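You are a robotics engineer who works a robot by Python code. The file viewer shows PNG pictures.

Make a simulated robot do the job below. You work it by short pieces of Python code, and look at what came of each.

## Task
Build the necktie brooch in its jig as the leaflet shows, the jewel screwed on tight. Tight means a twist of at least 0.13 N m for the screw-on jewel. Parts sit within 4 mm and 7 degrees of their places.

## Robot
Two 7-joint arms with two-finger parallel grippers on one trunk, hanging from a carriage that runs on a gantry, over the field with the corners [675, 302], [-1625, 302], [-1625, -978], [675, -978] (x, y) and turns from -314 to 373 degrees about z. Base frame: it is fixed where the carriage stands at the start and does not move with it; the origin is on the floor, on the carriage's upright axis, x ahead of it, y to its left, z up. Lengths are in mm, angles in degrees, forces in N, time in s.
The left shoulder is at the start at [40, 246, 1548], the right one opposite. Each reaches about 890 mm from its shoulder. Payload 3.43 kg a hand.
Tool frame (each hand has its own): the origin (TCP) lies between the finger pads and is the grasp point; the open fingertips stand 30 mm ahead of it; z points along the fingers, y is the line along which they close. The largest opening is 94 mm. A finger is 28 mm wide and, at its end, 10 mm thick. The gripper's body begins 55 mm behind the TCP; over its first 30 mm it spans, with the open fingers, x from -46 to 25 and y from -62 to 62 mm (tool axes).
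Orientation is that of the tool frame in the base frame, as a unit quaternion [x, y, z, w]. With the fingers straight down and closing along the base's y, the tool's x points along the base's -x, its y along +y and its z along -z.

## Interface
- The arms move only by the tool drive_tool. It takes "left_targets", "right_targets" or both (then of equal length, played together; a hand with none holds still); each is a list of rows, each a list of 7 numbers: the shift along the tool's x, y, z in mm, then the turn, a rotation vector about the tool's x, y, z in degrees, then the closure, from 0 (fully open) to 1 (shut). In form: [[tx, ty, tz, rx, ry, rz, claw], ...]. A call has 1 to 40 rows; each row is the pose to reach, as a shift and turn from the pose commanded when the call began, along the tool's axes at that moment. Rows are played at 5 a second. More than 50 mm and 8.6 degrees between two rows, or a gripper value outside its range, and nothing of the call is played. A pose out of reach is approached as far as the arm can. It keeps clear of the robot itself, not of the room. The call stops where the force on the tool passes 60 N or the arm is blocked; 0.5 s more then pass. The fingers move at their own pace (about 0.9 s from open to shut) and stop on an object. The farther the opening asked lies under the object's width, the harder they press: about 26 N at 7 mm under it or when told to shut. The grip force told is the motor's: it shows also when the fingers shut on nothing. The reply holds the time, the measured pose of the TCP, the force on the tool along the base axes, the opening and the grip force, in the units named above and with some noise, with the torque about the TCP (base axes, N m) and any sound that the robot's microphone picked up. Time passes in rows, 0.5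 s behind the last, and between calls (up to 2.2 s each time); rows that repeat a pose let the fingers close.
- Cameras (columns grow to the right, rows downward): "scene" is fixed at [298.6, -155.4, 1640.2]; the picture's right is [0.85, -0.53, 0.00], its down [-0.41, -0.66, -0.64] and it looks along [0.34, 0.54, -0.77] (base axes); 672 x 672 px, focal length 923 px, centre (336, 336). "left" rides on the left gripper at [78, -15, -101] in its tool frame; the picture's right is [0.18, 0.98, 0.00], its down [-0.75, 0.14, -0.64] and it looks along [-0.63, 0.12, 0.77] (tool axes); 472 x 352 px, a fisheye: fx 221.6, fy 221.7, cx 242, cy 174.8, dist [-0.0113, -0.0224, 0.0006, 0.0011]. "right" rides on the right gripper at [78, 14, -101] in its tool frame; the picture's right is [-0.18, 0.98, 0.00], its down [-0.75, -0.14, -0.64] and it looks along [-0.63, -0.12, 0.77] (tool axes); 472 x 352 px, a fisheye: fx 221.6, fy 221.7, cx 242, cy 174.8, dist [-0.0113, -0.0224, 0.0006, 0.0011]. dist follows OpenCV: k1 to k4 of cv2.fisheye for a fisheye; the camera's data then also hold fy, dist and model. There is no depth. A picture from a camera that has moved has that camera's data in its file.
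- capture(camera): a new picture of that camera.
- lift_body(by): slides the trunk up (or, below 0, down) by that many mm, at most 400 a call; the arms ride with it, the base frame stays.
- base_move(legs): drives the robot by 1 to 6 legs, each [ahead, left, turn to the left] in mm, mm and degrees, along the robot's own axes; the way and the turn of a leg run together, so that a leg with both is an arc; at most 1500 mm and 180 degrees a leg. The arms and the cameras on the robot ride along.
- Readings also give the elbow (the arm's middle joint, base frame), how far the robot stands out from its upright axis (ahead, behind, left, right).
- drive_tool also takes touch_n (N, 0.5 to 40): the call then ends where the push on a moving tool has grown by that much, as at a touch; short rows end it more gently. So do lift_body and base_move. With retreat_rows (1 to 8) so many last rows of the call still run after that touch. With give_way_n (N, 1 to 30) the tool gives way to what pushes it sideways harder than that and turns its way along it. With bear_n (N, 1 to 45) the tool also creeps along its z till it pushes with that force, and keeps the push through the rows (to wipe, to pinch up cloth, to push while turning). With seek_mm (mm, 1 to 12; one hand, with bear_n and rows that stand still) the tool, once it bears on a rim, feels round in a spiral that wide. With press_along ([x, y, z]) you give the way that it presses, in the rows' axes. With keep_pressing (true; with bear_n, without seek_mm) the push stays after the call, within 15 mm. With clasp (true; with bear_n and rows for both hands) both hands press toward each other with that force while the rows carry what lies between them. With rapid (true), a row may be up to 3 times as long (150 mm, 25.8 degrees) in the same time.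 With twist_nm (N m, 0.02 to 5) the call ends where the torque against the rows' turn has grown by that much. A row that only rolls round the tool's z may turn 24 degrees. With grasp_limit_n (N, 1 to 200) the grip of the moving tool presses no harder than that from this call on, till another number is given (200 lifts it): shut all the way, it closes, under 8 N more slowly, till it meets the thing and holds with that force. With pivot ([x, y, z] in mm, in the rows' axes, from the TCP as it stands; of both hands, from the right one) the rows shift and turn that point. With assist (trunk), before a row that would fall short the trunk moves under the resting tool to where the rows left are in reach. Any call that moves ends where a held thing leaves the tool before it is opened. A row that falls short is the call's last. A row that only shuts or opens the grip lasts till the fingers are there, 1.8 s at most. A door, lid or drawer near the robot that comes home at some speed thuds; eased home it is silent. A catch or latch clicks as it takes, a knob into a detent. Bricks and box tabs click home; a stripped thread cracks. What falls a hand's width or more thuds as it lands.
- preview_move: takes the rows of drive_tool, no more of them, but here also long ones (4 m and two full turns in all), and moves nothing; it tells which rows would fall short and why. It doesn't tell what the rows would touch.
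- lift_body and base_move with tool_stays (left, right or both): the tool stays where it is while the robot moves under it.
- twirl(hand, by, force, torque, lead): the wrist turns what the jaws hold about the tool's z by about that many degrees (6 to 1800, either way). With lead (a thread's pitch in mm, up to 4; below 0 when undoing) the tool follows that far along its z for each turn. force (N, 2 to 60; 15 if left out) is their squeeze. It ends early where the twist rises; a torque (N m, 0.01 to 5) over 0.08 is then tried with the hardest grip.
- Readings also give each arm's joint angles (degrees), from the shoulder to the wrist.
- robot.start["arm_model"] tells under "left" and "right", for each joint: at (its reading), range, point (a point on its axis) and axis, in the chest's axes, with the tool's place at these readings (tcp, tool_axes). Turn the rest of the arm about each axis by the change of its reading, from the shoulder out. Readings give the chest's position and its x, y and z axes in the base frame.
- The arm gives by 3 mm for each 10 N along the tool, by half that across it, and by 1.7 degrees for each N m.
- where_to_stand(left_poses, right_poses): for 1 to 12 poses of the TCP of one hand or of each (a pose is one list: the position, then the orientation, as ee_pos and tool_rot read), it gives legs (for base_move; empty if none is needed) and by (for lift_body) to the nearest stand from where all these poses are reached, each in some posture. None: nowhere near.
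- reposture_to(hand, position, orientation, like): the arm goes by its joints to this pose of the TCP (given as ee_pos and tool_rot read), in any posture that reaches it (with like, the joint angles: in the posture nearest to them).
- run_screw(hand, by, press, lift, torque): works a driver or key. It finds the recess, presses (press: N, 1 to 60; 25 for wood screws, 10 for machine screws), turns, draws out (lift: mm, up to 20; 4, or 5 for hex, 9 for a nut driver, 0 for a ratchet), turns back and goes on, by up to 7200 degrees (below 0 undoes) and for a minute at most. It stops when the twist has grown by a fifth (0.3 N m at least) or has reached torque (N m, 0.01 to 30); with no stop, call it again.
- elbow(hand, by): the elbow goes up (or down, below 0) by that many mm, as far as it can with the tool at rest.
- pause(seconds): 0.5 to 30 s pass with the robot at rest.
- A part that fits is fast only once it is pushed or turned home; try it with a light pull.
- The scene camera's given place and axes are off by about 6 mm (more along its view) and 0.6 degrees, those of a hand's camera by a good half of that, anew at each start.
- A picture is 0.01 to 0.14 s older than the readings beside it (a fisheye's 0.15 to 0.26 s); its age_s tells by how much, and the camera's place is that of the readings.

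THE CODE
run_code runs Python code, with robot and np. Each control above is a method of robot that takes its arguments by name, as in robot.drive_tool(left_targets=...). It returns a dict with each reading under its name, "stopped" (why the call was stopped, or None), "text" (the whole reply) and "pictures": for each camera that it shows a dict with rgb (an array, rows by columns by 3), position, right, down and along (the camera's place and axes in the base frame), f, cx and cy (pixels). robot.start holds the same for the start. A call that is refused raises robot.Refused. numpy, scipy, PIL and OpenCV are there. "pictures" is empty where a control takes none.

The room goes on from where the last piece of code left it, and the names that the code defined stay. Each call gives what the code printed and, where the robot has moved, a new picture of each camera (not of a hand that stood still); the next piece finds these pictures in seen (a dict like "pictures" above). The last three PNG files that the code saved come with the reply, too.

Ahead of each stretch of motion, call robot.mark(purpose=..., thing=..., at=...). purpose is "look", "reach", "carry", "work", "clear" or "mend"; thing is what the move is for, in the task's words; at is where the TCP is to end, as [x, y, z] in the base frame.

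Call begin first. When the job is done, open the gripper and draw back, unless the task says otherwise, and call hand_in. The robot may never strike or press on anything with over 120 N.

Request:
begin()

```text
The code runs in /workdir/runs/start0.
clock: 0.0
left_ee_pos: [437.8, 448.7, 1122.2]
left_tool_rot: [0.001, 1.0, 0.001, 0.0]
left_ft_force: [-0.3, 1.4, -0.4]
left_torque: [-0.02, -0.03, -0.01]
left_opening: 94.2
left_grasp_force: 0.0
left_joint angles: [8.2, 16.6, 9.1, 95.7, 42.6, -112.3, -52.2]
left_elbow: [116.9, 350.2, 1234.3]
right_ee_pos: [463.0, 11.6, 1047.4]
right_tool_rot: [0.0, 1.0, -0.001, -0.001]
right_ft_force: [0.8, -0.7, -0.5]
right_torque: [0.0, 0.02, 0.04]
right_opening: 93.9
right_grasp_force: 0.0
right_joint angles: [15.4, -9.0, -31.8, 77.4, 7.4, -95.3, 25.6]
right_elbow: [154.5, -177.0, 1233.2]
trunk travel left (down, up): [-781.0, 0.0]
robot x, y, heading: [0.1, -2.0, -0.2]
stands out: [515.0, 94.0, 511.0, 312.0]
chest position: [0.2, 0.2, 1547.5]
chest axes: [[1.0, 0.0, 0.0], [0.0, 1.0, 0.0], [0.0, 0.0, 1.0]]
at 0 s; pictures: scene, right, left
```

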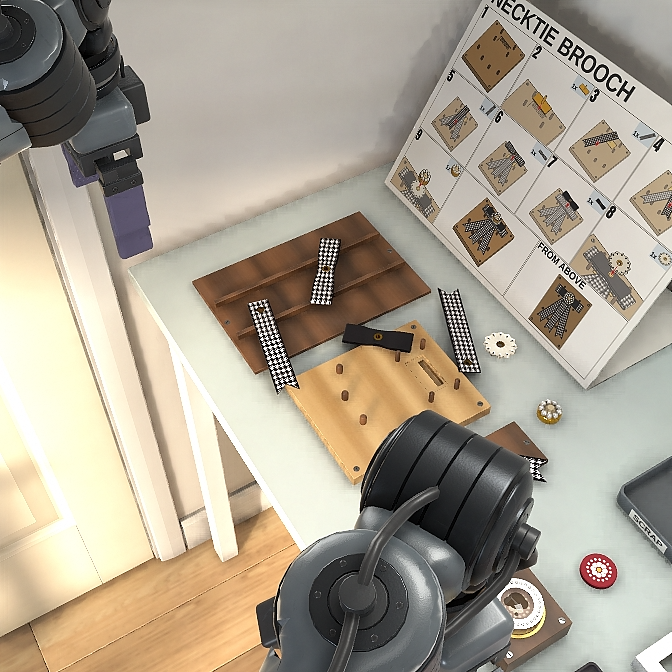

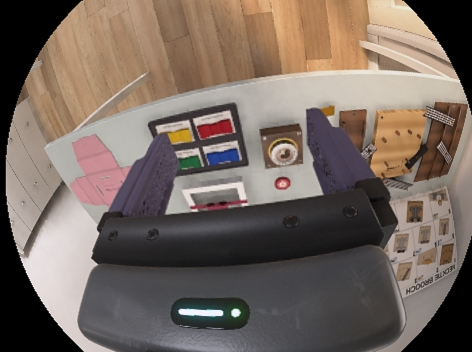

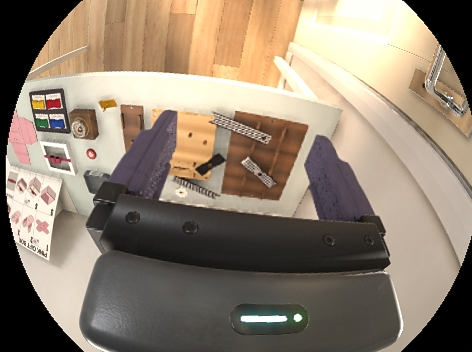

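```python
from PIL import Image
import cv2, json
print(robot.start.keys())
P=robot.start['pictures']
for k,v in P.items():
    print(k,{a:b for a,b in v.items() if a!='rgb'})
    Image.fromarray(v['rgb']).save(f'start_{k}.png')
print(robot.start['arm_model'])
print(robot.start['text'])
def crop(img,box,s,name):
    im=Image.fromarray(img).crop(box)
    im=im.resize((int(im.width*s),int(im.height*s)),Image.LANCZOS); im.save(name)
crop(P['scene']['rgb'],(380,0,672,390),3.5,'a.png')
crop(P['scene']['rgb'],(180,190,620,520),3,'b.png')
```

```text
dict_keys(['stopped', 'text', 'clock', 'left_ee_pos', 'left_tool_rot', 'left_ft_force', 'left_torque', 'left_opening', 'left_grasp_force', 'left_joint angles', 'left_elbow', 'right_ee_pos', 'right_tool_rot', 'right_ft_force', 'right_torque', 'right_opening', 'right_grasp_force', 'right_joint angles', 'right_elbow', 'trunk travel left (down, up)', 'robot x, y, heading', 'stands out', 'chest position', 'chest axes', 'pictures', 'arm_model'])
scene {'position': array([ 298.6, -155.4, 1640.2]), 'right': array([ 0.8503, -0.5263,  0.    ]), 'down': array([-0.4059, -0.6557, -0.6366]), 'along': array([ 0.3351,  0.5413, -0.7712]), 'f': 923.2, 'cx': 336.0, 'cy': 336.0, 'age_s': 0.097}
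right {'position': array([ 385.7,   25.4, 1146.5]), 'right': array([ 1.835e-01,  9.830e-01, -1.000e-04]), 'down': array([ 0.7541, -0.1408,  0.6414]), 'along': array([ 0.6305, -0.1177, -0.7672]), 'f': 221.6, 'cx': 242.0, 'cy': 174.8, 'fy': 221.7, 'dist': array([-0.0113, -0.0224,  0.0006,  0.0011]), 'model': 'fisheye', 'age_s': 0.21}
left {'position': array([ 360.9,  434.2, 1221.9]), 'right': array([-1.844e-01,  9.829e-01, -4.000e-04]), 'down': array([0.7536, 0.1417, 0.6419]), 'along': array([ 0.6309,  0.1181, -0.7668]), 'f': 221.6, 'cx': 242.0, 'cy': 174.8, 'fy': 221.7, 'dist': array([-0.0113, -0.0224,  0.0006,  0.0011]), 'model': 'fisheye', 'age_s': 0.185}
{'left': {'at': [8.24, 16.62, 9.11, 95.67, 42.61, -112.29, -52.18], 'range': [[-66.0, 170.0], [-23.0, 147.0], [-147.0, 147.0], [2.0, 144.0], [-84.0, 84.0], [-115.0, 115.0], [-172.0, 172.0]], 'point': [[40.0, 173.2, 0.0], [40.0, 246.2, 0.0], [54.0, 275.3, -96.4], [116.9, 347.8, -315.4], [393.7, 392.0, -265.3], [438.1, 449.1, -235.7], [438.1, 449.1, -290.7]], 'axis': [[0.0, -1.0, 0.0], [0.9897, 0.0, 0.1434], [-0.1374, -0.2861, 0.9483], [0.1972, -0.9461, -0.2568], [-0.2326, -0.2997, 0.9252], [0.79, -0.6132, 0.0], [-0.0001, -0.0001, 1.0]], 'slides': [False, False, False, False, False, False, False], 'tcp': [438.1, 449.1, -425.7], 'tool_axes': [[-1.0, -0.0001, -0.0001], [-0.0001, 1.0, 0.0001], [0.0001, 0.0001, -1.0]]}, 'right': {'at': [15.44, -9.03, -31.83, 77.42, 7.37, -95.28, 25.61], 'range': [[-66.0, 170.0], [-23.0, 147.0], [-147.0, 147.0], [2.0, 144.0], [-84.0, 84.0], [-115.0, 115.0], [-172.0, 172.0]], 'point': [[40.0, -173.2, 0.0], [40.0, -246.2, 0.0], [66.7, -230.2, -96.7], [154.0, -176.7, -312.9], [393.0, -21.9, -318.3], [463.1, 11.7, -311.1], [463.1, 11.7, -366.1]], 'axis': [[0.0, -1.0, 0.0], [-0.9639, 0.0, -0.2662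], [0.2629, 0.1569, -0.952], [0.5438, -0.8391, 0.0119], [0.083, 0.0397, -0.9958], [0.4322, -0.9018, 0.0001], [0.0, -0.0001, -1.0]], 'slides': [False, False, False, False, False, False, False], 'tcp': [463.1, 11.7, -501.1], 'tool_axes': [[-1.0, 0.0, 0.0], [0.0, 1.0, -0.0001], [0.0, -0.0001, -1.0]]}}
clock: 0.0
left_ee_pos: [437.8, 448.7, 1122.2]
left_tool_rot: [0.001, 1.0, 0.001, 0.0]
left_ft_force: [-0.3, 1.4, -0.4]
left_torque: [-0.02, -0.03, -0.01]
left_opening: 94.2
left_grasp_force: 0.0
left_joint angles: [8.2, 16.6, 9.1, 95.7, 42.6, -112.3, -52.2]
left_elbow: [116.9, 350.2, 1234.3]
right_ee_pos: [463.0, 11.6, 1047.4]
right_tool_rot: [0.0, 1.0, -0.001, -0.001]
right_ft_force: [0.8, -0.7, -0.5]
right_torque: [0.0, 0.02, 0.04]
right_opening: 93.9
right_grasp_force: 0.0
right_joint angles: [15.4, -9.0, -31.8, 77.4, 7.4, -95.3, 25.6]
right_elbow: [154.5, -177.0, 1233.2]
trunk travel left (down, up): [-781.0, 0.0]
robot x, y, heading: [0.1, -2.0, -0.2]
stands out: [515.0, 94.0, 511.0, 312.0]
chest position: [0.2, 0.2, 1547.5]
chest axes: [[1.0, 0.0, 0.0], [0.0, 1.0, 0.0], [0.0, 0.0, 1.0]]
at 0 s; pictures: start_left.png, a.png, b.png
```

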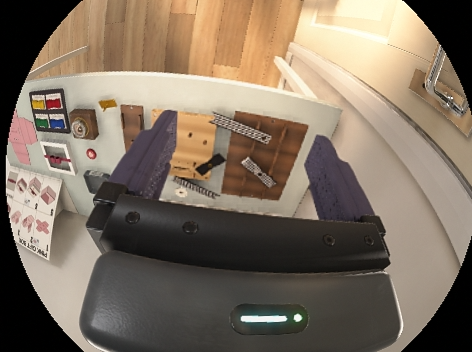

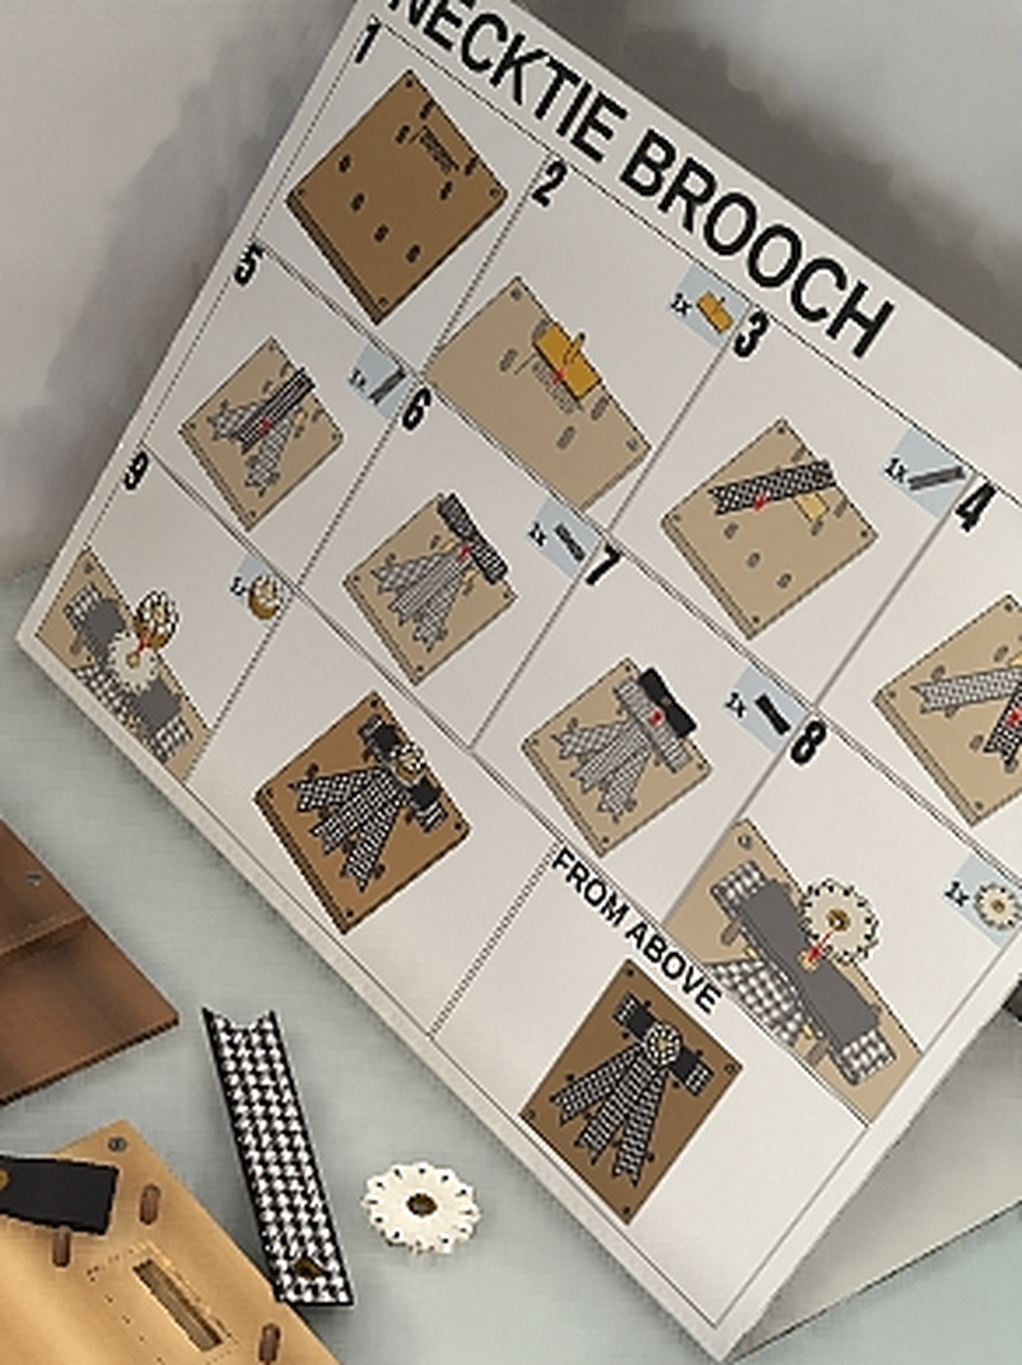

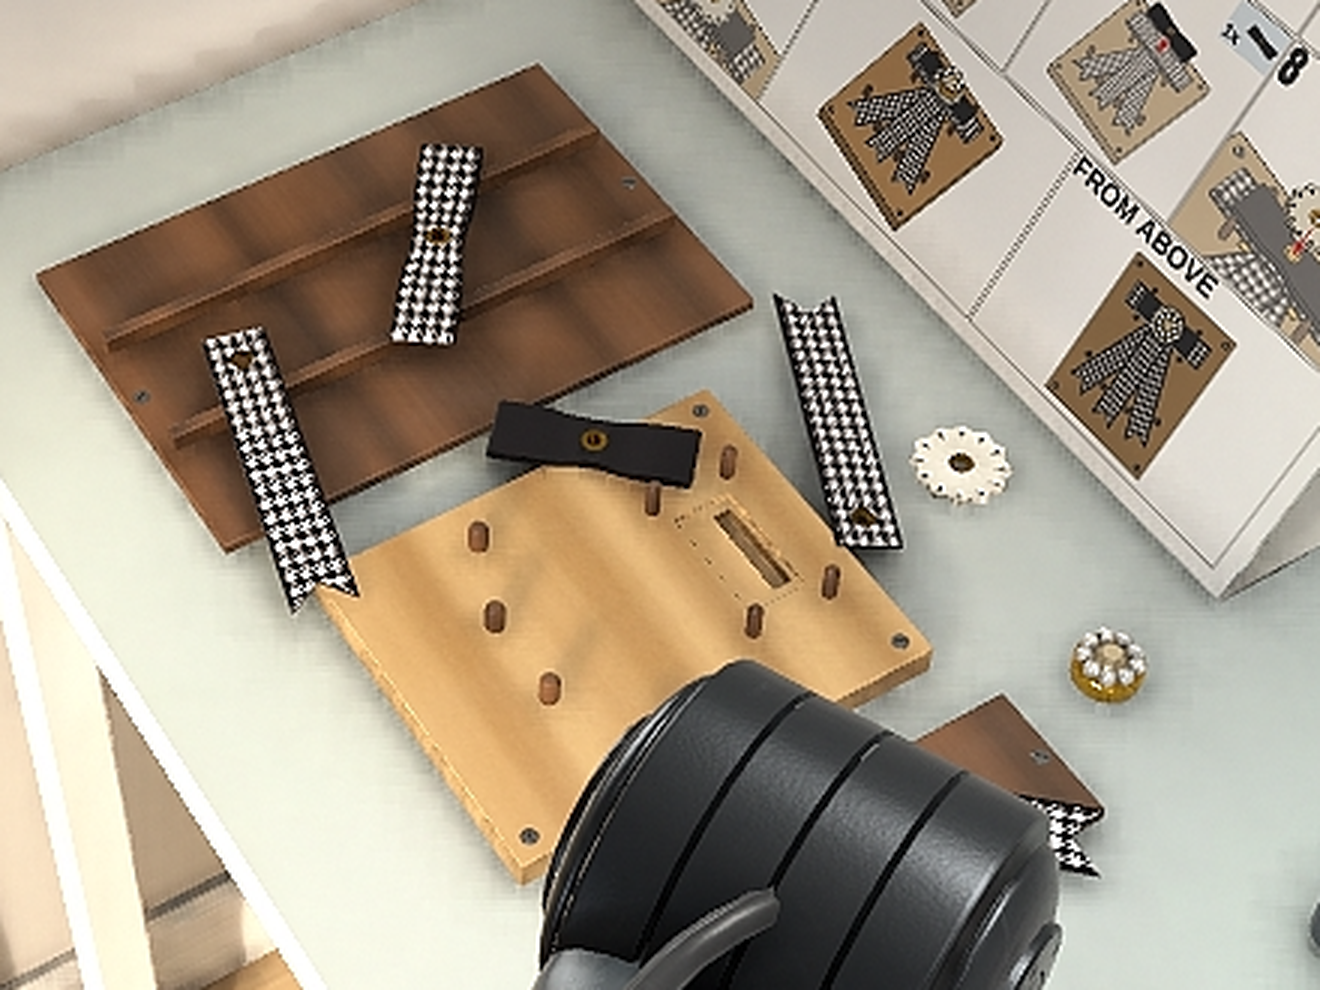

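```python
from scipy.spatial.transform import Rotation as Rot
def ray(c,u,v):
    if c.get('model')=='fisheye':
        K=np.array([[c['f'],0,c['cx']],[0,c['fy'],c['cy']],[0,0,1.]])
        xd=(u-c['cx'])/c['f']; yd=(v-c['cy'])/c['fy']
        td=np.hypot(xd,yd); k=c['dist']; t=td
        for _ in range(30):
            t=td/(1+k[0]*t**2+k[1]*t**4+k[2]*t**6+k[3]*t**8)
        s=np.sin(t)/max(td,1e-9)
        d=np.array([xd*s,yd*s,np.cos(t)])
    else:
        d=np.array([(u-c['cx'])/c['f'],(v-c['cy'])/c['f'],1.])
    R=np.stack([c['right'],c['down'],c['along']],1)
    d=R@d
    return np.array(c['position'],float),d/np.linalg.norm(d)
def proj(c,X):
    X=np.asarray(X,float)
    R=np.stack([c['right'],c['down'],c['along']],1)
    d=(X-c['position'])@R
    if c.get('model')=='fisheye':
        r=np.hypot(d[...,0],d[...,1]); t=np.arctan2(r,d[...,2]); k=c['dist']
        td=t*(1+k[0]*t**2+k[1]*t**4+k[2]*t**6+k[3]*t**8)
        s=td/np.maximum(r,1e-9)
        return np.stack([c['cx']+c['f']*d[...,0]*s,c['cy']+c['fy']*d[...,1]*s],-1)
    return np.stack([c['cx']+c['f']*d[...,0]/d[...,2],c['cy']+c['f']*d[...,1]/d[...,2]],-1)
def onz(c,u,v,z):
    o,d=ray(c,u,v); return o+d*(z-o[2])/d[2]
def tri(obs):
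    A=np.zeros((3,3));b=np.zeros(3);rs=[]
    for c,u,v in obs:
        o,d=ray(c,u,v);M=np.eye(3)-np.outer(d,d);A+=M;b+=M@o;rs.append((o,M))
    X=np.linalg.solve(A,b)
    return X,[round(float(np.linalg.norm(M@(X-o))),2) for o,M in rs]
def crop(img,box,s,name,grid=0):
    im=Image.fromarray(img).crop(box)
    im=im.resize((int(im.width*s),int(im.height*s)),Image.BICUBIC)
    a=np.array(im)
    if grid:
        for x in range((box[0]//grid+1)*grid,box[2],grid):
            X=int((x-box[0]+.5)*s); cv2.line(a,(X,0),(X,8),(255,0,0),1); cv2.putText(a,str(x),(X-12,22),0,0.4,(255,0,0),1)
        for y in range((box[1]//grid+1)*grid,box[3],grid):
            Y=int((y-box[1]+.5)*s); cv2.line(a,(0,Y),(8,Y),(255,0,0),1); cv2.putText(a,str(y),(10,Y+4),0,0.4,(255,0,0),1)
    Image.fromarray(a).save(name)
crop(P['left']['rgb'],(80,80,340,220),5,'a.png',10)
crop(P['right']['rgb'],(300,80,472,300),5,'b.png',10)
```

```text
at 0 s; pictures: a.png, b.png
```

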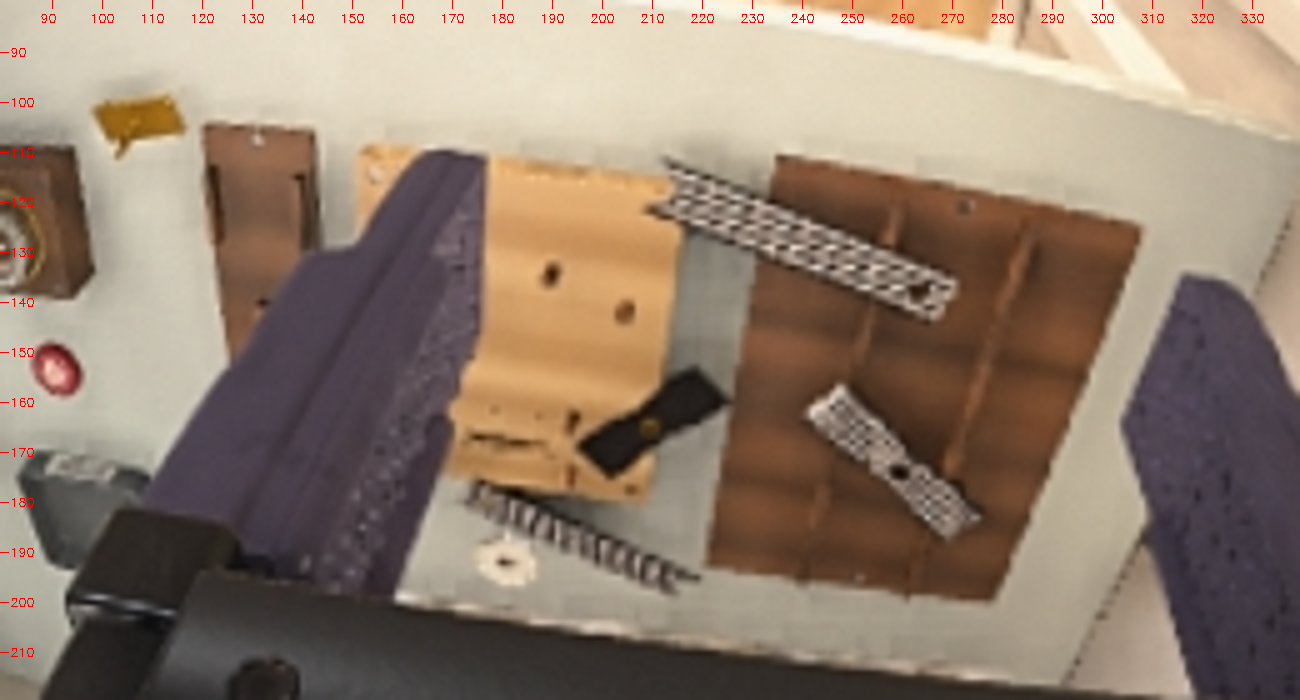

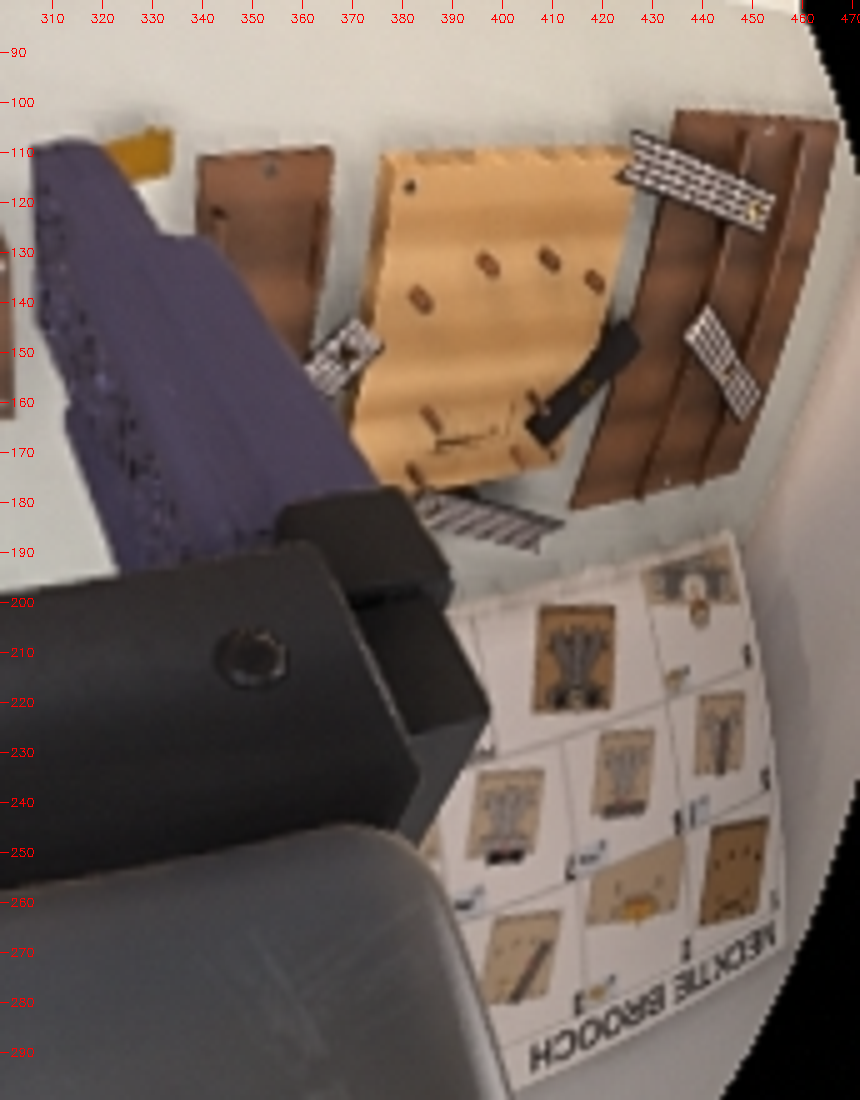

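```python
S,L,R_=P['scene'],P['left'],P['right']
F={'jigscrew':[(S,356,468),(L,154.5,114),(R_,381.5,117)],
'hbow':[(S,325.6,268),(L,259.3,173.6),(R_,444.5,154)],
'bbow':[(S,377.6,336),(L,209.5,165),(R_,417,157)],
'ros':[(S,500,344),(L,180.5,192)],
'tail1':[(S,261,310),(L,263,138),(R_,451,121.5)],
'rackscrew1':[(S,226.5,322),(L,272.3,120.8),(R_,453.3,105.8)],
'rackscrew2':[(S,389,250.5),(L,251.3,195),(R_,433,176)],
'rackc1':[(S,192,281),(L,307.6,125)],
'rackc2':[(S,255,373),(L,235,110.7),(R_,434.7,101.6)],
'jigscrew2':[(S,413,326.5),(L,205.7,177.5),(R_,410,170.7)],
}
for k,v in F.items(): 
    X,e=tri(v); print(k,X.round(1),e)
def ortho(c,x0,x1,y0,y1,z,s,name=None,grid=20):
    # picture: up = +x, left = +y
    W=int((y1-y0)*s);H=int((x1-x0)*s)
    yy=y1-(np.arange(W)+.5)/s; xx=x1-(np.arange(H)+.5)/s
    X=np.stack([np.repeat(xx[:,None],W,1),np.repeat(yy[None],H,0),np.full((H,W),z)],-1)
    uv=proj(c,X).astype(np.float32)
    a=cv2.remap(c['rgb'],uv[...,0],uv[...,1],cv2.INTER_CUBIC)
    if grid:
        for y in range(int(np.ceil(y0/grid))*grid,int(y1),grid):
            U=int((y1-y)*s); cv2.line(a,(U,0),(U,8),(255,0,0),1); cv2.putText(a,str(y),(U-12,22),0,0.4,(255,0,0),1)
            for x in range(int(np.ceil(x0/grid))*grid,int(x1),grid):
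                V=int((x1-x)*s); cv2.circle(a,(U,V),1,(255,0,0),-1)
        for x in range(int(np.ceil(x0/grid))*grid,int(x1),grid):
            V=int((x1-x)*s); cv2.line(a,(0,V),(8,V),(255,0,0),1); cv2.putText(a,str(x),(10,V+4),0,0.4,(255,0,0),1)
    if name: Image.fromarray(a).save(name)
    return a
```

```text
jigscrew [586.1 276.2 784.9] [5.27, 3.78, 1.77]
hbow [711.1 545.1 788. ] [5.33, 4.14, 2.95]
bbow [705.7 416.8 788.1] [5.17, 3.39, 3.21]
ros [837.2 338.8 767.9] [3.19, 3.19]
tail1 [605.5 527.8 788.8] [6.99, 3.3, 4.5]
rackscrew1 [564.5 540.5 777.3] [6.38, 3.75, 3.18]
rackscrew2 [806.8 544.8 771.9] [6.43, 4.4, 5.16]
rackc1 [562.9 630.  766.9] [5.65, 5.65]
rackc2 [558.  455.3 772.7] [6.27, 3.48, 3.12]
jigscrew2 [753.2 410.3 783.3] [4.84, 3.65, 3.26]
at 0 s; pictures: none, as the robot has not moved
```

```python
caps=[robot.capture(camera='scene') for i in range(6)]
print(caps[0].keys())
Sm=dict(caps[0]['pictures']['scene']); Sm['rgb']=np.mean([c['pictures']['scene']['rgb'] for c in caps],0).astype(np.uint8)
ortho(Sm,480,950,80,660,784,2.2,'a.png')
# leaflet
src=np.float32([[486.5,6],[390,181],[585,378],[628,320]])
# cell grid: 4 cols x 3 rows
dst=np.float32([[0,0],[0,3],[3,3],[3,2]])*np.float32([380,380])+np.float32([20,20])
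H=cv2.getPerspectiveTransform(src,dst)
Image.fromarray(cv2.warpPerspective(Sm['rgb'],H,(1560,1180),flags=cv2.INTER_CUBIC)).save('b.png')
print(caps[-1]['clock'] if 'clock' in caps[-1] else None)
```

```text
dict_keys(['stopped', 'text', 'taken', 'pictures'])
None
at 0 s; pictures: a.png, b.png
```

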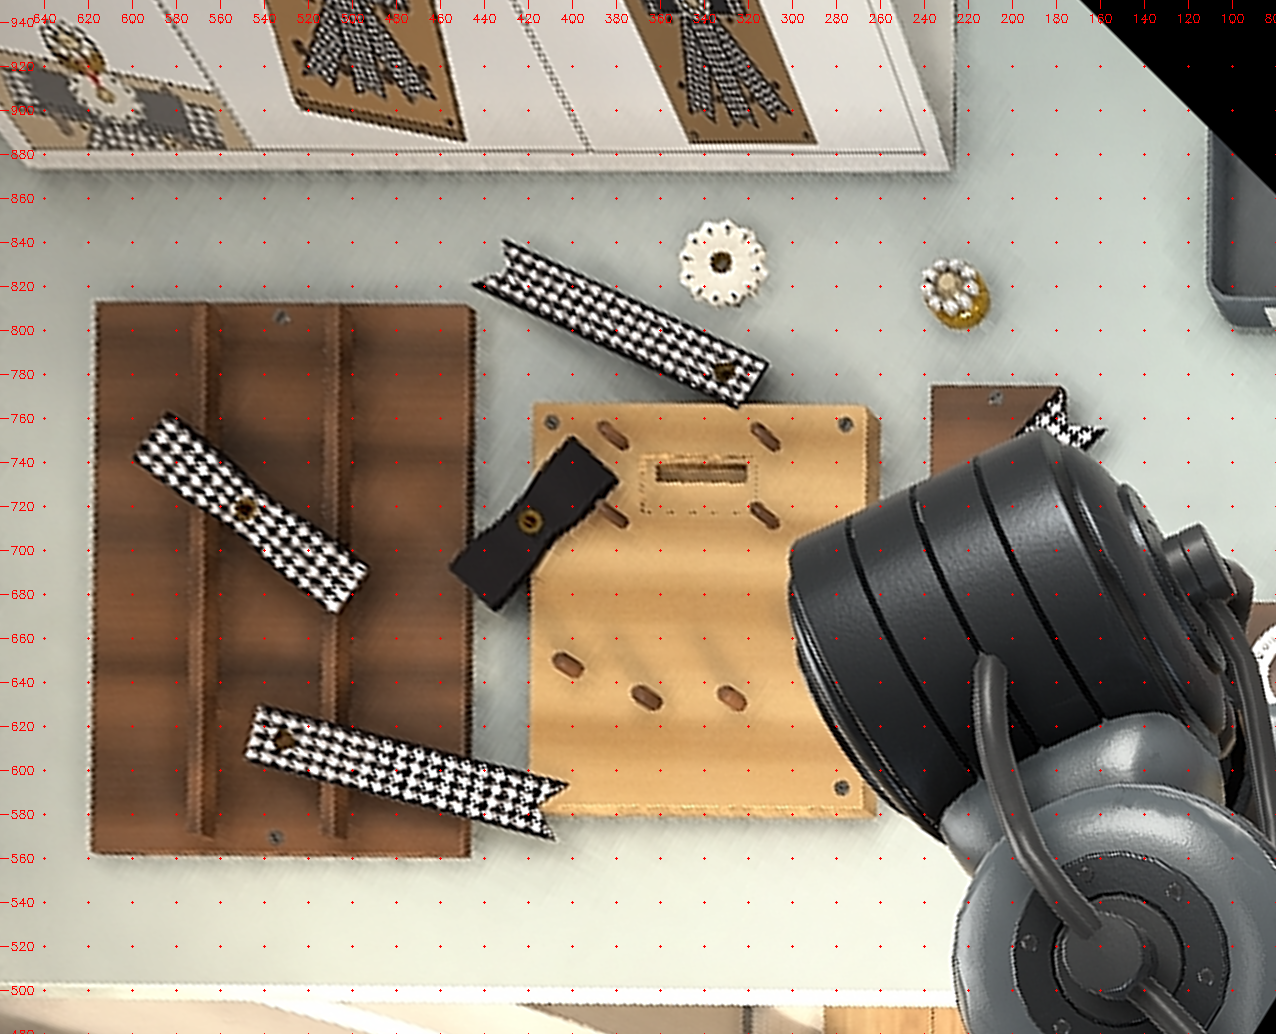

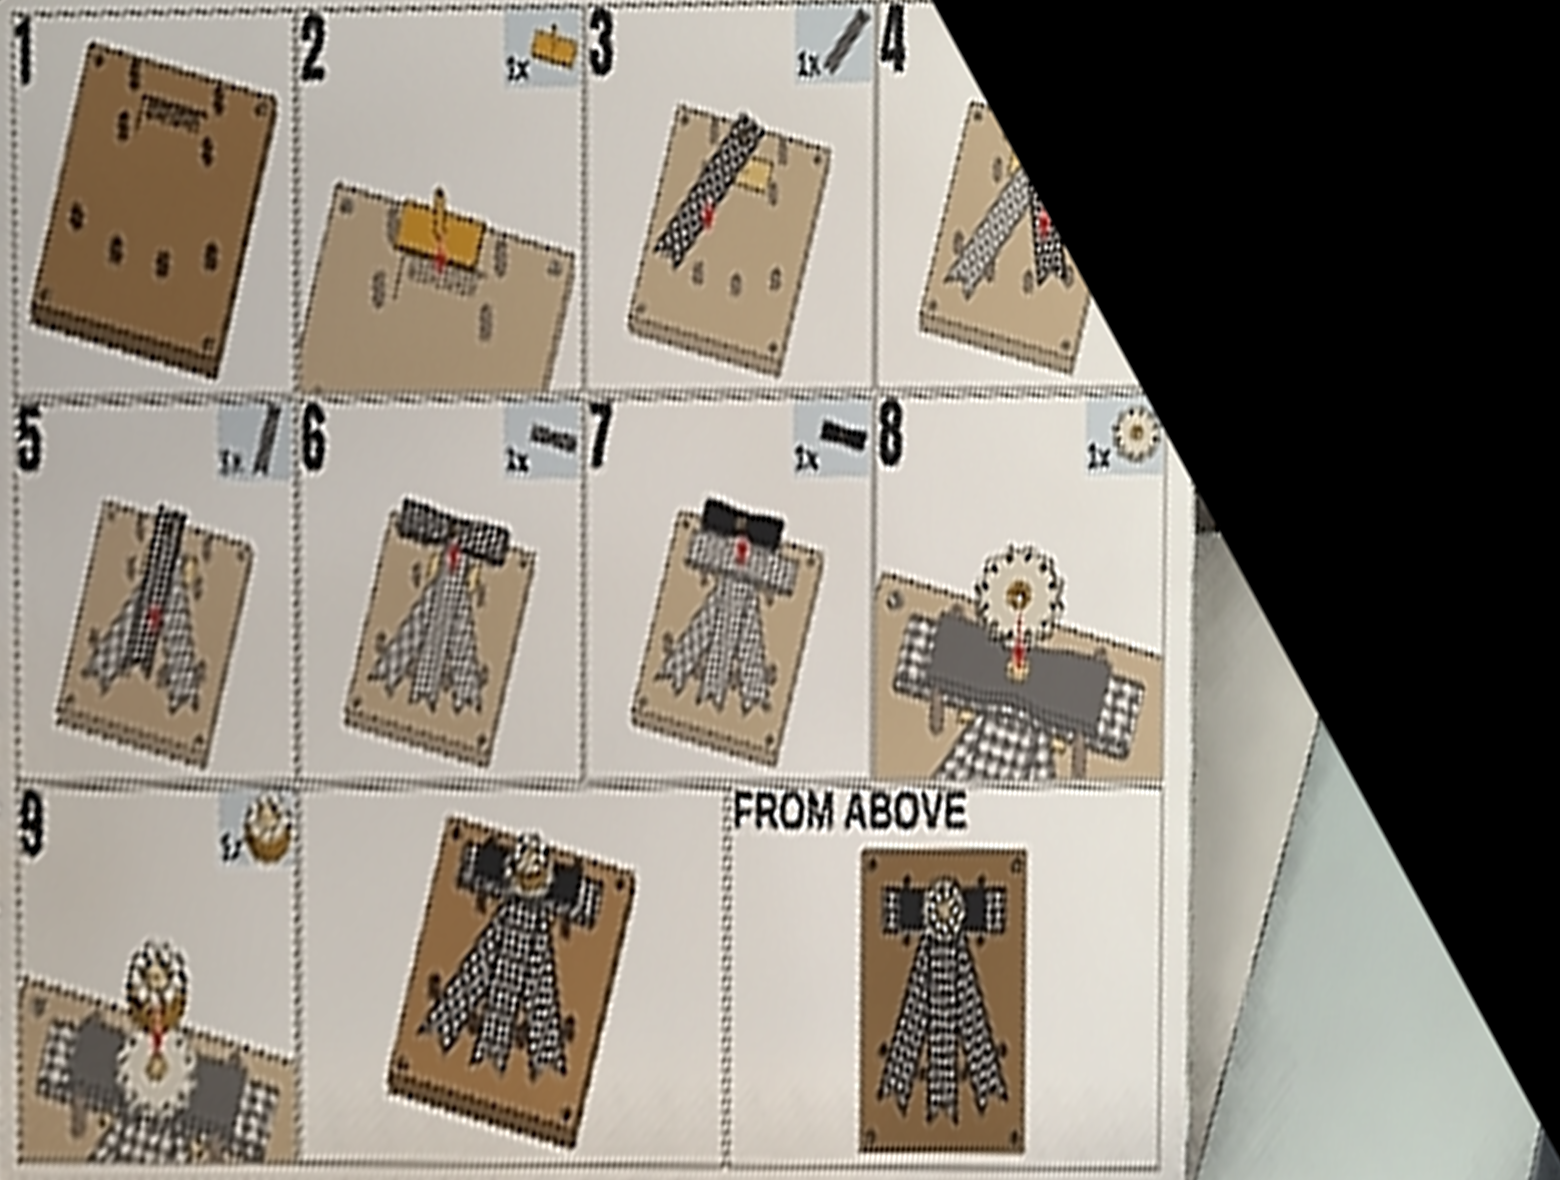

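```python
print('plate',onz(L,107,103,772),onz(R_,333,106,772),onz(R_,333,114,772),onz(L,114,99,772),onz(L,116.5,106,772))
print('tailC eye',onz(R_,369,150,788))
AM=robot.start['arm_model']
def fk(q,side='left'):
    m=AM[side]; T=np.eye(4); pts=[]
    for i in range(7):
        a=np.array(m['axis'][i]);p=np.array(m['point'][i])
        pts.append(T[:3,:3]@p+T[:3,3])
        Rm=Rot.from_rotvec(a/np.linalg.norm(a)*np.radians(q[i]-m['at'][i])).as_matrix()
        A=np.eye(4);A[:3,:3]=Rm;A[:3,3]=p-Rm@p;T=T@A
    return T[:3,:3]@np.array(m['tcp'])+T[:3,3],T[:3,:3]@np.array(m['tool_axes']).T,np.array(pts)
R0=Rot.from_quat([0,1,0,0])
def Rz(psi): return Rot.from_euler('z',psi,degrees=True)*R0
from scipy.optimize import least_squares
def ik(p,Rt,stand,q0,side='left'):
    Rc=Rot.from_euler('z',stand[3],degrees=True)
    pl=Rc.inv().apply(np.array(p)-np.array(stand[:3]));Rl=(Rc.inv()*Rt).as_matrix()
    rg=np.array(AM[side]['range']);mid=rg.mean(1);hw=(rg[:,1]-rg[:,0])/2
    def f(q):
        t,Rm,_=fk(q,side)
        return np.r_[t-pl,200*Rot.from_matrix(Rm@Rl.T).as_rotvec(),0.5*((q-mid)/hw)**3]
    s=least_squares(f,np.clip(q0,rg[:,0]+1,rg[:,1]-1),bounds=(rg[:,0],rg[:,1]))
    return s.x,np.linalg.norm(s.fun[:6]),Rc.apply(fk(s.x,side)[2])+np.array(stand[:3])
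poses={'plate':([545,130,802],15),'post':([728,342,815],0),'B':([815,392,808],63),'L':([668,366,815],158),'C':([715,215,815],-45),'R':([668,318,815],-158),'A':([595,467,815],-104),'M':([663,342,820],-180),'hb':([715,545,815],55),'bb':([710,418,815],-43),'ros':([840,340,800],0),'jew':([822,232,805],0)}
for stand in ([250,80,1290,0],[90,200,1290,-55],[110,200,1330,-60]):
    print(stand)
    for k,(p,psi) in poses.items():
        q,e,pts=ik(p,Rz(psi),stand,[20,20,0,80,0,-95,np.clip(psi,-160,160)])
        print(' ',k,q.round(0),round(e,1),'elbow',pts[3].round(0),proj(S,pts[3]).round(0),proj(S,pts[5]).round(0))
```

```text
plate [568.83792689 140.6890036  772.        ] [558.38339031 168.26807551 772.        ] [575.50095593 168.4945456  772.        ] [557.32309225 162.87543578 772.        ] [575.60558367 168.71722985 772.        ]
tailC eye [661.91738652 254.70655584 788.        ]
[250, 80, 1290, 0]
  plate [  -5.   11.  -46.  113.   21. -102.   41.] 0.0 elbow [282. 370. 953.] [  4. 450.] [410. 493.]
  post [   9.    4.   -7.   93.   25. -103.  -19.] 0.0 elbow [374. 349. 961.] [110. 416.] [442. 238.]
  B [ 25.   3.   1.  70.  27. -96.  34.] 0.0 elbow [463. 345. 997.] [197. 353.] [481. 183.]
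  L [   1.   11.  -10.  103.   42. -106.  127.] 0.0 elbow [325. 383. 956.] [ 45. 416.] [377. 246.]
  C [  10.    2.  -23.   93.   25. -103.  -47.] 0.0 elbow [378. 323. 961.] [126. 434.] [513. 328.]
  R [  -1.   -6.    8.  105.  -25. -104. -142.] 0.0 elbow [316. 294. 952.] [ 73. 497.] [405. 277.]
  A [  -9.   -3.   23.  113.    3. -104. -130.] 0.0 elbow [268. 321. 951.] [  8. 501.] [261. 212.]
  M [   1.  -10.   18.  105.  -39. -106. -160.] 0.0 elbow [325. 274. 956.] [ 92. 508.] [387. 259.]
  hb [  13.    9.   20.   85.   21. -101.   13.] 0.0 elbow [393. 390. 972.] [110. 368.] [323. 131.]
  bb [   7.    6.    4.   95.   23. -103.  -70.] 0.0 elbow [360. 361. 959.] [ 90. 415.] [383. 200.]
  ros [ 33.   4.   6.  56. -48. -89.  41.] 0.0 elbow [ 501.  355. 1024.] [227. 308.] [530. 209.]
  jew [ 30.  -3.  -2.  62. -44. -93.  47.] 0.0 elbow [ 485.  306. 1012.] [239. 361.] [588. 278.]
[90, 200, 1290, -55]
  plate [ -17.    7.    3.  116.   36. -102.   34.] 0.0 elbow [309. 387. 959.] [ 25. 419.] [410. 493.]
  post [  -1.    6.   53.   98.   20. -103.  -17.] 0.0 elbow [373. 333. 956.] [117. 433.] [442. 238.]
  B [  8.  19.  57.  76.  23. -98.  36.] 0.0 elbow [462. 335. 985.] [203. 369.] [481. 183.]
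  L [ -11.    4.   47.  107.   43. -106.  125.] 0.0 elbow [326. 371. 956.] [ 50. 425.] [377. 246.]
  C [   0.    6.   34.   99.   23. -104.  -46.] 0.0 elbow [376. 318. 956.] [127. 443.] [513. 328.]
  R [   8.   -8.   73.  108.  -40. -106. -137.] 0.0 elbow [330. 251. 955.] [108. 527.] [405. 277.]
  A [  10.  -10.  100.  114.  -35. -105. -115.] 0.0 elbow [325. 248. 956.] [105. 533.] [261. 212.]
  M [  13.   -8.   83.  108.  -51. -108. -158.] 0.0 elbow [346. 232. 960.] [135. 533.] [387. 259.]
  hb [  -1.   13.   80.   88.   17. -101.   12.] 0.0 elbow [402. 371. 967.] [128. 381.] [323. 131.]
  bb [  -2.    5.   65.   99.   16. -103.  -69.] 0.0 elbow [362. 338. 955.] [104. 434.] [383. 200.]
  ros [ 15.  21.  49.  68.  34. -94. -32.] 0.0 elbow [490. 312. 998.] [241. 364.] [530. 209.]
  jew [ 15.  16.  38.  74.  27. -97. -13.] 0.0 elbow [470. 285. 988.] [237. 401.] [588. 278.]
[110, 200, 1330, -60]
  plate [-21.   0.   6. 114.  44. -94.  25.] 0.0 elbow [ 301.  374. 1003.] [  8. 404.] [410. 493.]
  post [ -4.   3.  58.  96.  33. -98. -31.] 0.0 elbow [377. 313. 992.] [123. 423.] [442. 238.]
  B [  6.  17.  65.  74.  36. -92.  21.] 0.0 elbow [ 475.  310. 1017.] [225. 360.] [481. 183.]
  L [-10.  -3.  57. 104.  48. -99. 114.] 0.0 elbow [328. 330. 993.] [ 61. 434.] [377. 246.]
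  C [ -4.   3.  39.  98.  34. -98. -57.] 0.0 elbow [375. 304. 992.] [125. 432.] [513. 328.]
  R [   6.  -10.   83.  106.  -49.  -99. -132.] 0.0 elbow [337. 240. 993.] [112. 510.] [405. 277.]
  A [  10.  -10.  112.  109.  -43.  -98. -113.] 0.0 elbow [342. 232. 995.] [122. 514.] [261. 212.]
  M [  10.   -9.   91.  106.  -57. -101. -155.] 0.0 elbow [350. 228. 995.] [134. 513.] [387. 259.]
  hb [ -3.  12.  87.  83.  34. -96.  -6.] 0.0 elbow [ 423.  349. 1005.] [153. 363.] [323. 131.]
  bb [ -3.   1.  71.  97.  27. -98. -81.] 0.0 elbow [370. 315. 992.] [114. 425.] [383. 200.]
  ros [ 12.  19.  59.  67.  40. -89. -40.] 0.0 elbow [ 498.  286. 1027.] [261. 359.] [530. 209.]
  jew [ 11.  13.  46.  74.  35. -92. -23.] 0.0 elbow [ 473.  265. 1016.] [248. 397.] [588. 278.]
at 0 s; pictures: none, as the robot has not moved
```

```python
LOG=[]
def snap(cam,n=4,r=None,tag=''):
    cs=[robot.capture(camera=cam)['pictures'][cam] for i in range(n)]
    c=dict(cs[-1]); c['rgb']=np.mean([x['rgb'] for x in cs],0).round().astype(np.uint8)
    for k in ('position','right','down','along'): c[k]=np.mean([x[k] for x in cs],0)
    c['tag']=tag;c['cam']=cam
    if r is not None: c['r']={k:v for k,v in r.items() if k not in('pictures','text')}
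    LOG.append(c); return c
robot.mark(purpose='reach',thing='pin plate of the brooch',at=[438,449,892])
r=robot.lift_body(by=-230)
print(r['text'])
S1=snap('scene',6,r,'low');L1=snap('left',6,r,'low');R1=snap('right',6,r,'low')
print([robot.capture(camera='left')['pictures']['left']['position'] for i in range(3)])
ortho(S1,480,900,60,500,784,2.8,'a.png')
```

```text
clock: 3.3
left_ee_pos: [437.0, 449.4, 892.9]
left_tool_rot: [0.001, 1.0, 0.001, 0.0]
left_ft_force: [-0.2, 1.3, -0.4]
left_torque: [0.04, -0.01, -0.01]
left_opening: 94.2
left_grasp_force: 0.0
left_joint angles: [8.2, 16.7, 9.1, 95.8, 42.4, -112.4, -52.0]
left_elbow: [118.2, 350.9, 1000.1]
right_ee_pos: [462.5, 10.4, 817.0]
right_tool_rot: [0.0, 1.0, -0.001, -0.001]
right_ft_force: [0.0, -0.5, 0.2]
right_torque: [-0.06, 0.0, 0.04]
right_opening: 93.9
right_grasp_force: 0.1
right_joint angles: [15.5, -9.0, -31.9, 77.5, 7.5, -95.4, 25.5]
right_elbow: [152.3, -177.4, 1004.7]
trunk travel left (down, up): [-551.0, 230.0]
robot x, y, heading: [0.1, -2.0, -0.2]
stands out: [515.0, 94.0, 511.0, 312.0]
chest position: [0.4, 1.0, 1319.0]
chest axes: [[1.0, 0.0, 0.0001], [0.0, 1.0, 0.0], [-0.0001, 0.0, 1.0]]
[array([359.2, 433.8, 993.1]), array([359.2, 433.8, 993.1]), array([359.2, 433.8, 993.1])]
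at 3 s; pictures: scene, right, left, a.png
```

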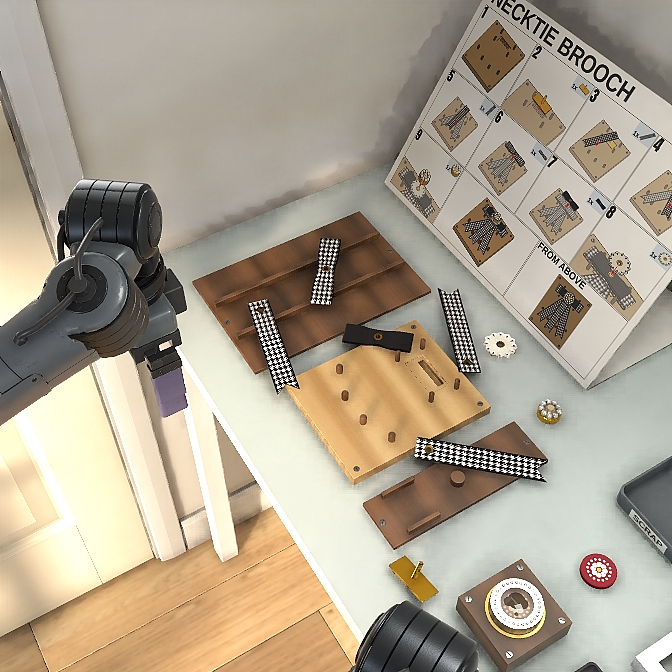

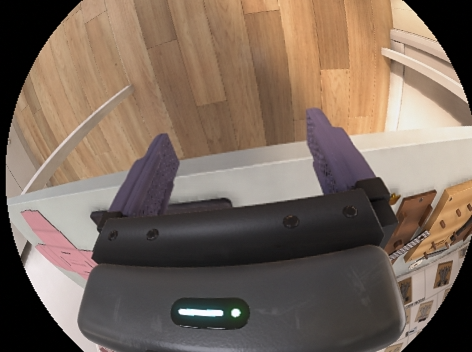

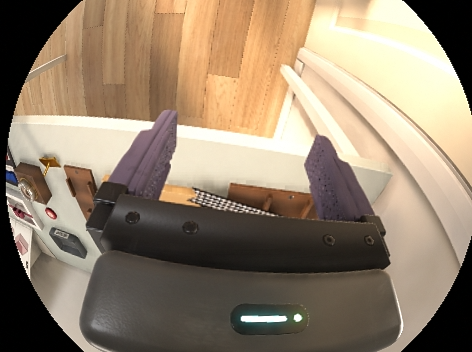

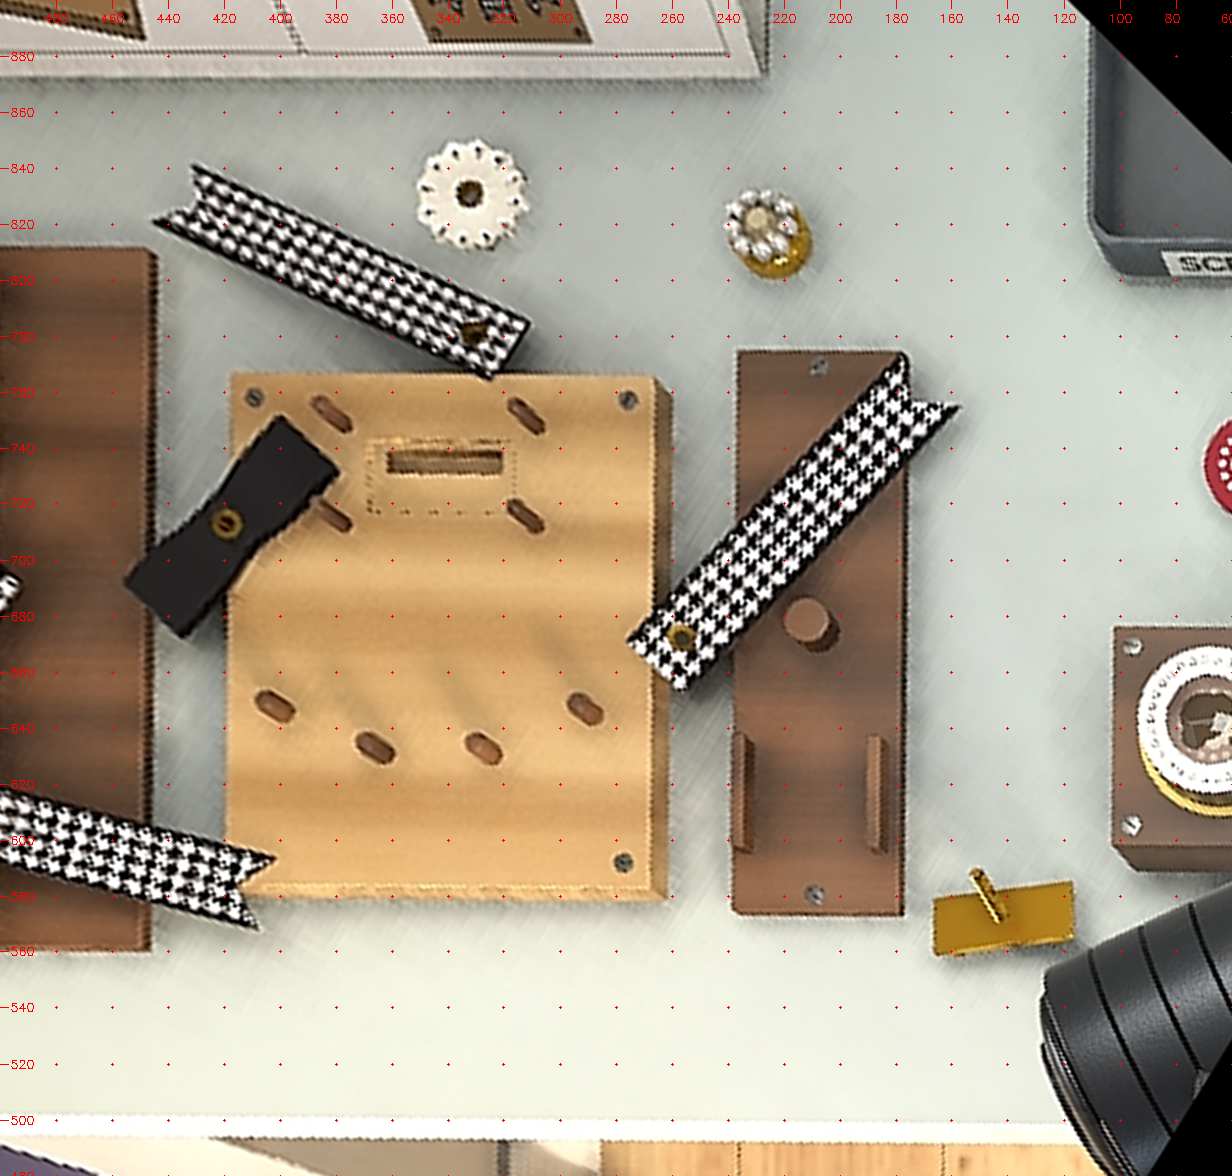

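```python
crop(S1['rgb'],(380,545,450,610),14,'a.png',10)
crop(L1['rgb'],(25,140,75,190),16,'b.png',10)
crop(L['rgb'],(88,88,128,120),20,'c.png',5)
```

```text
at 3 s; pictures: a.png, b.png, c.png
```

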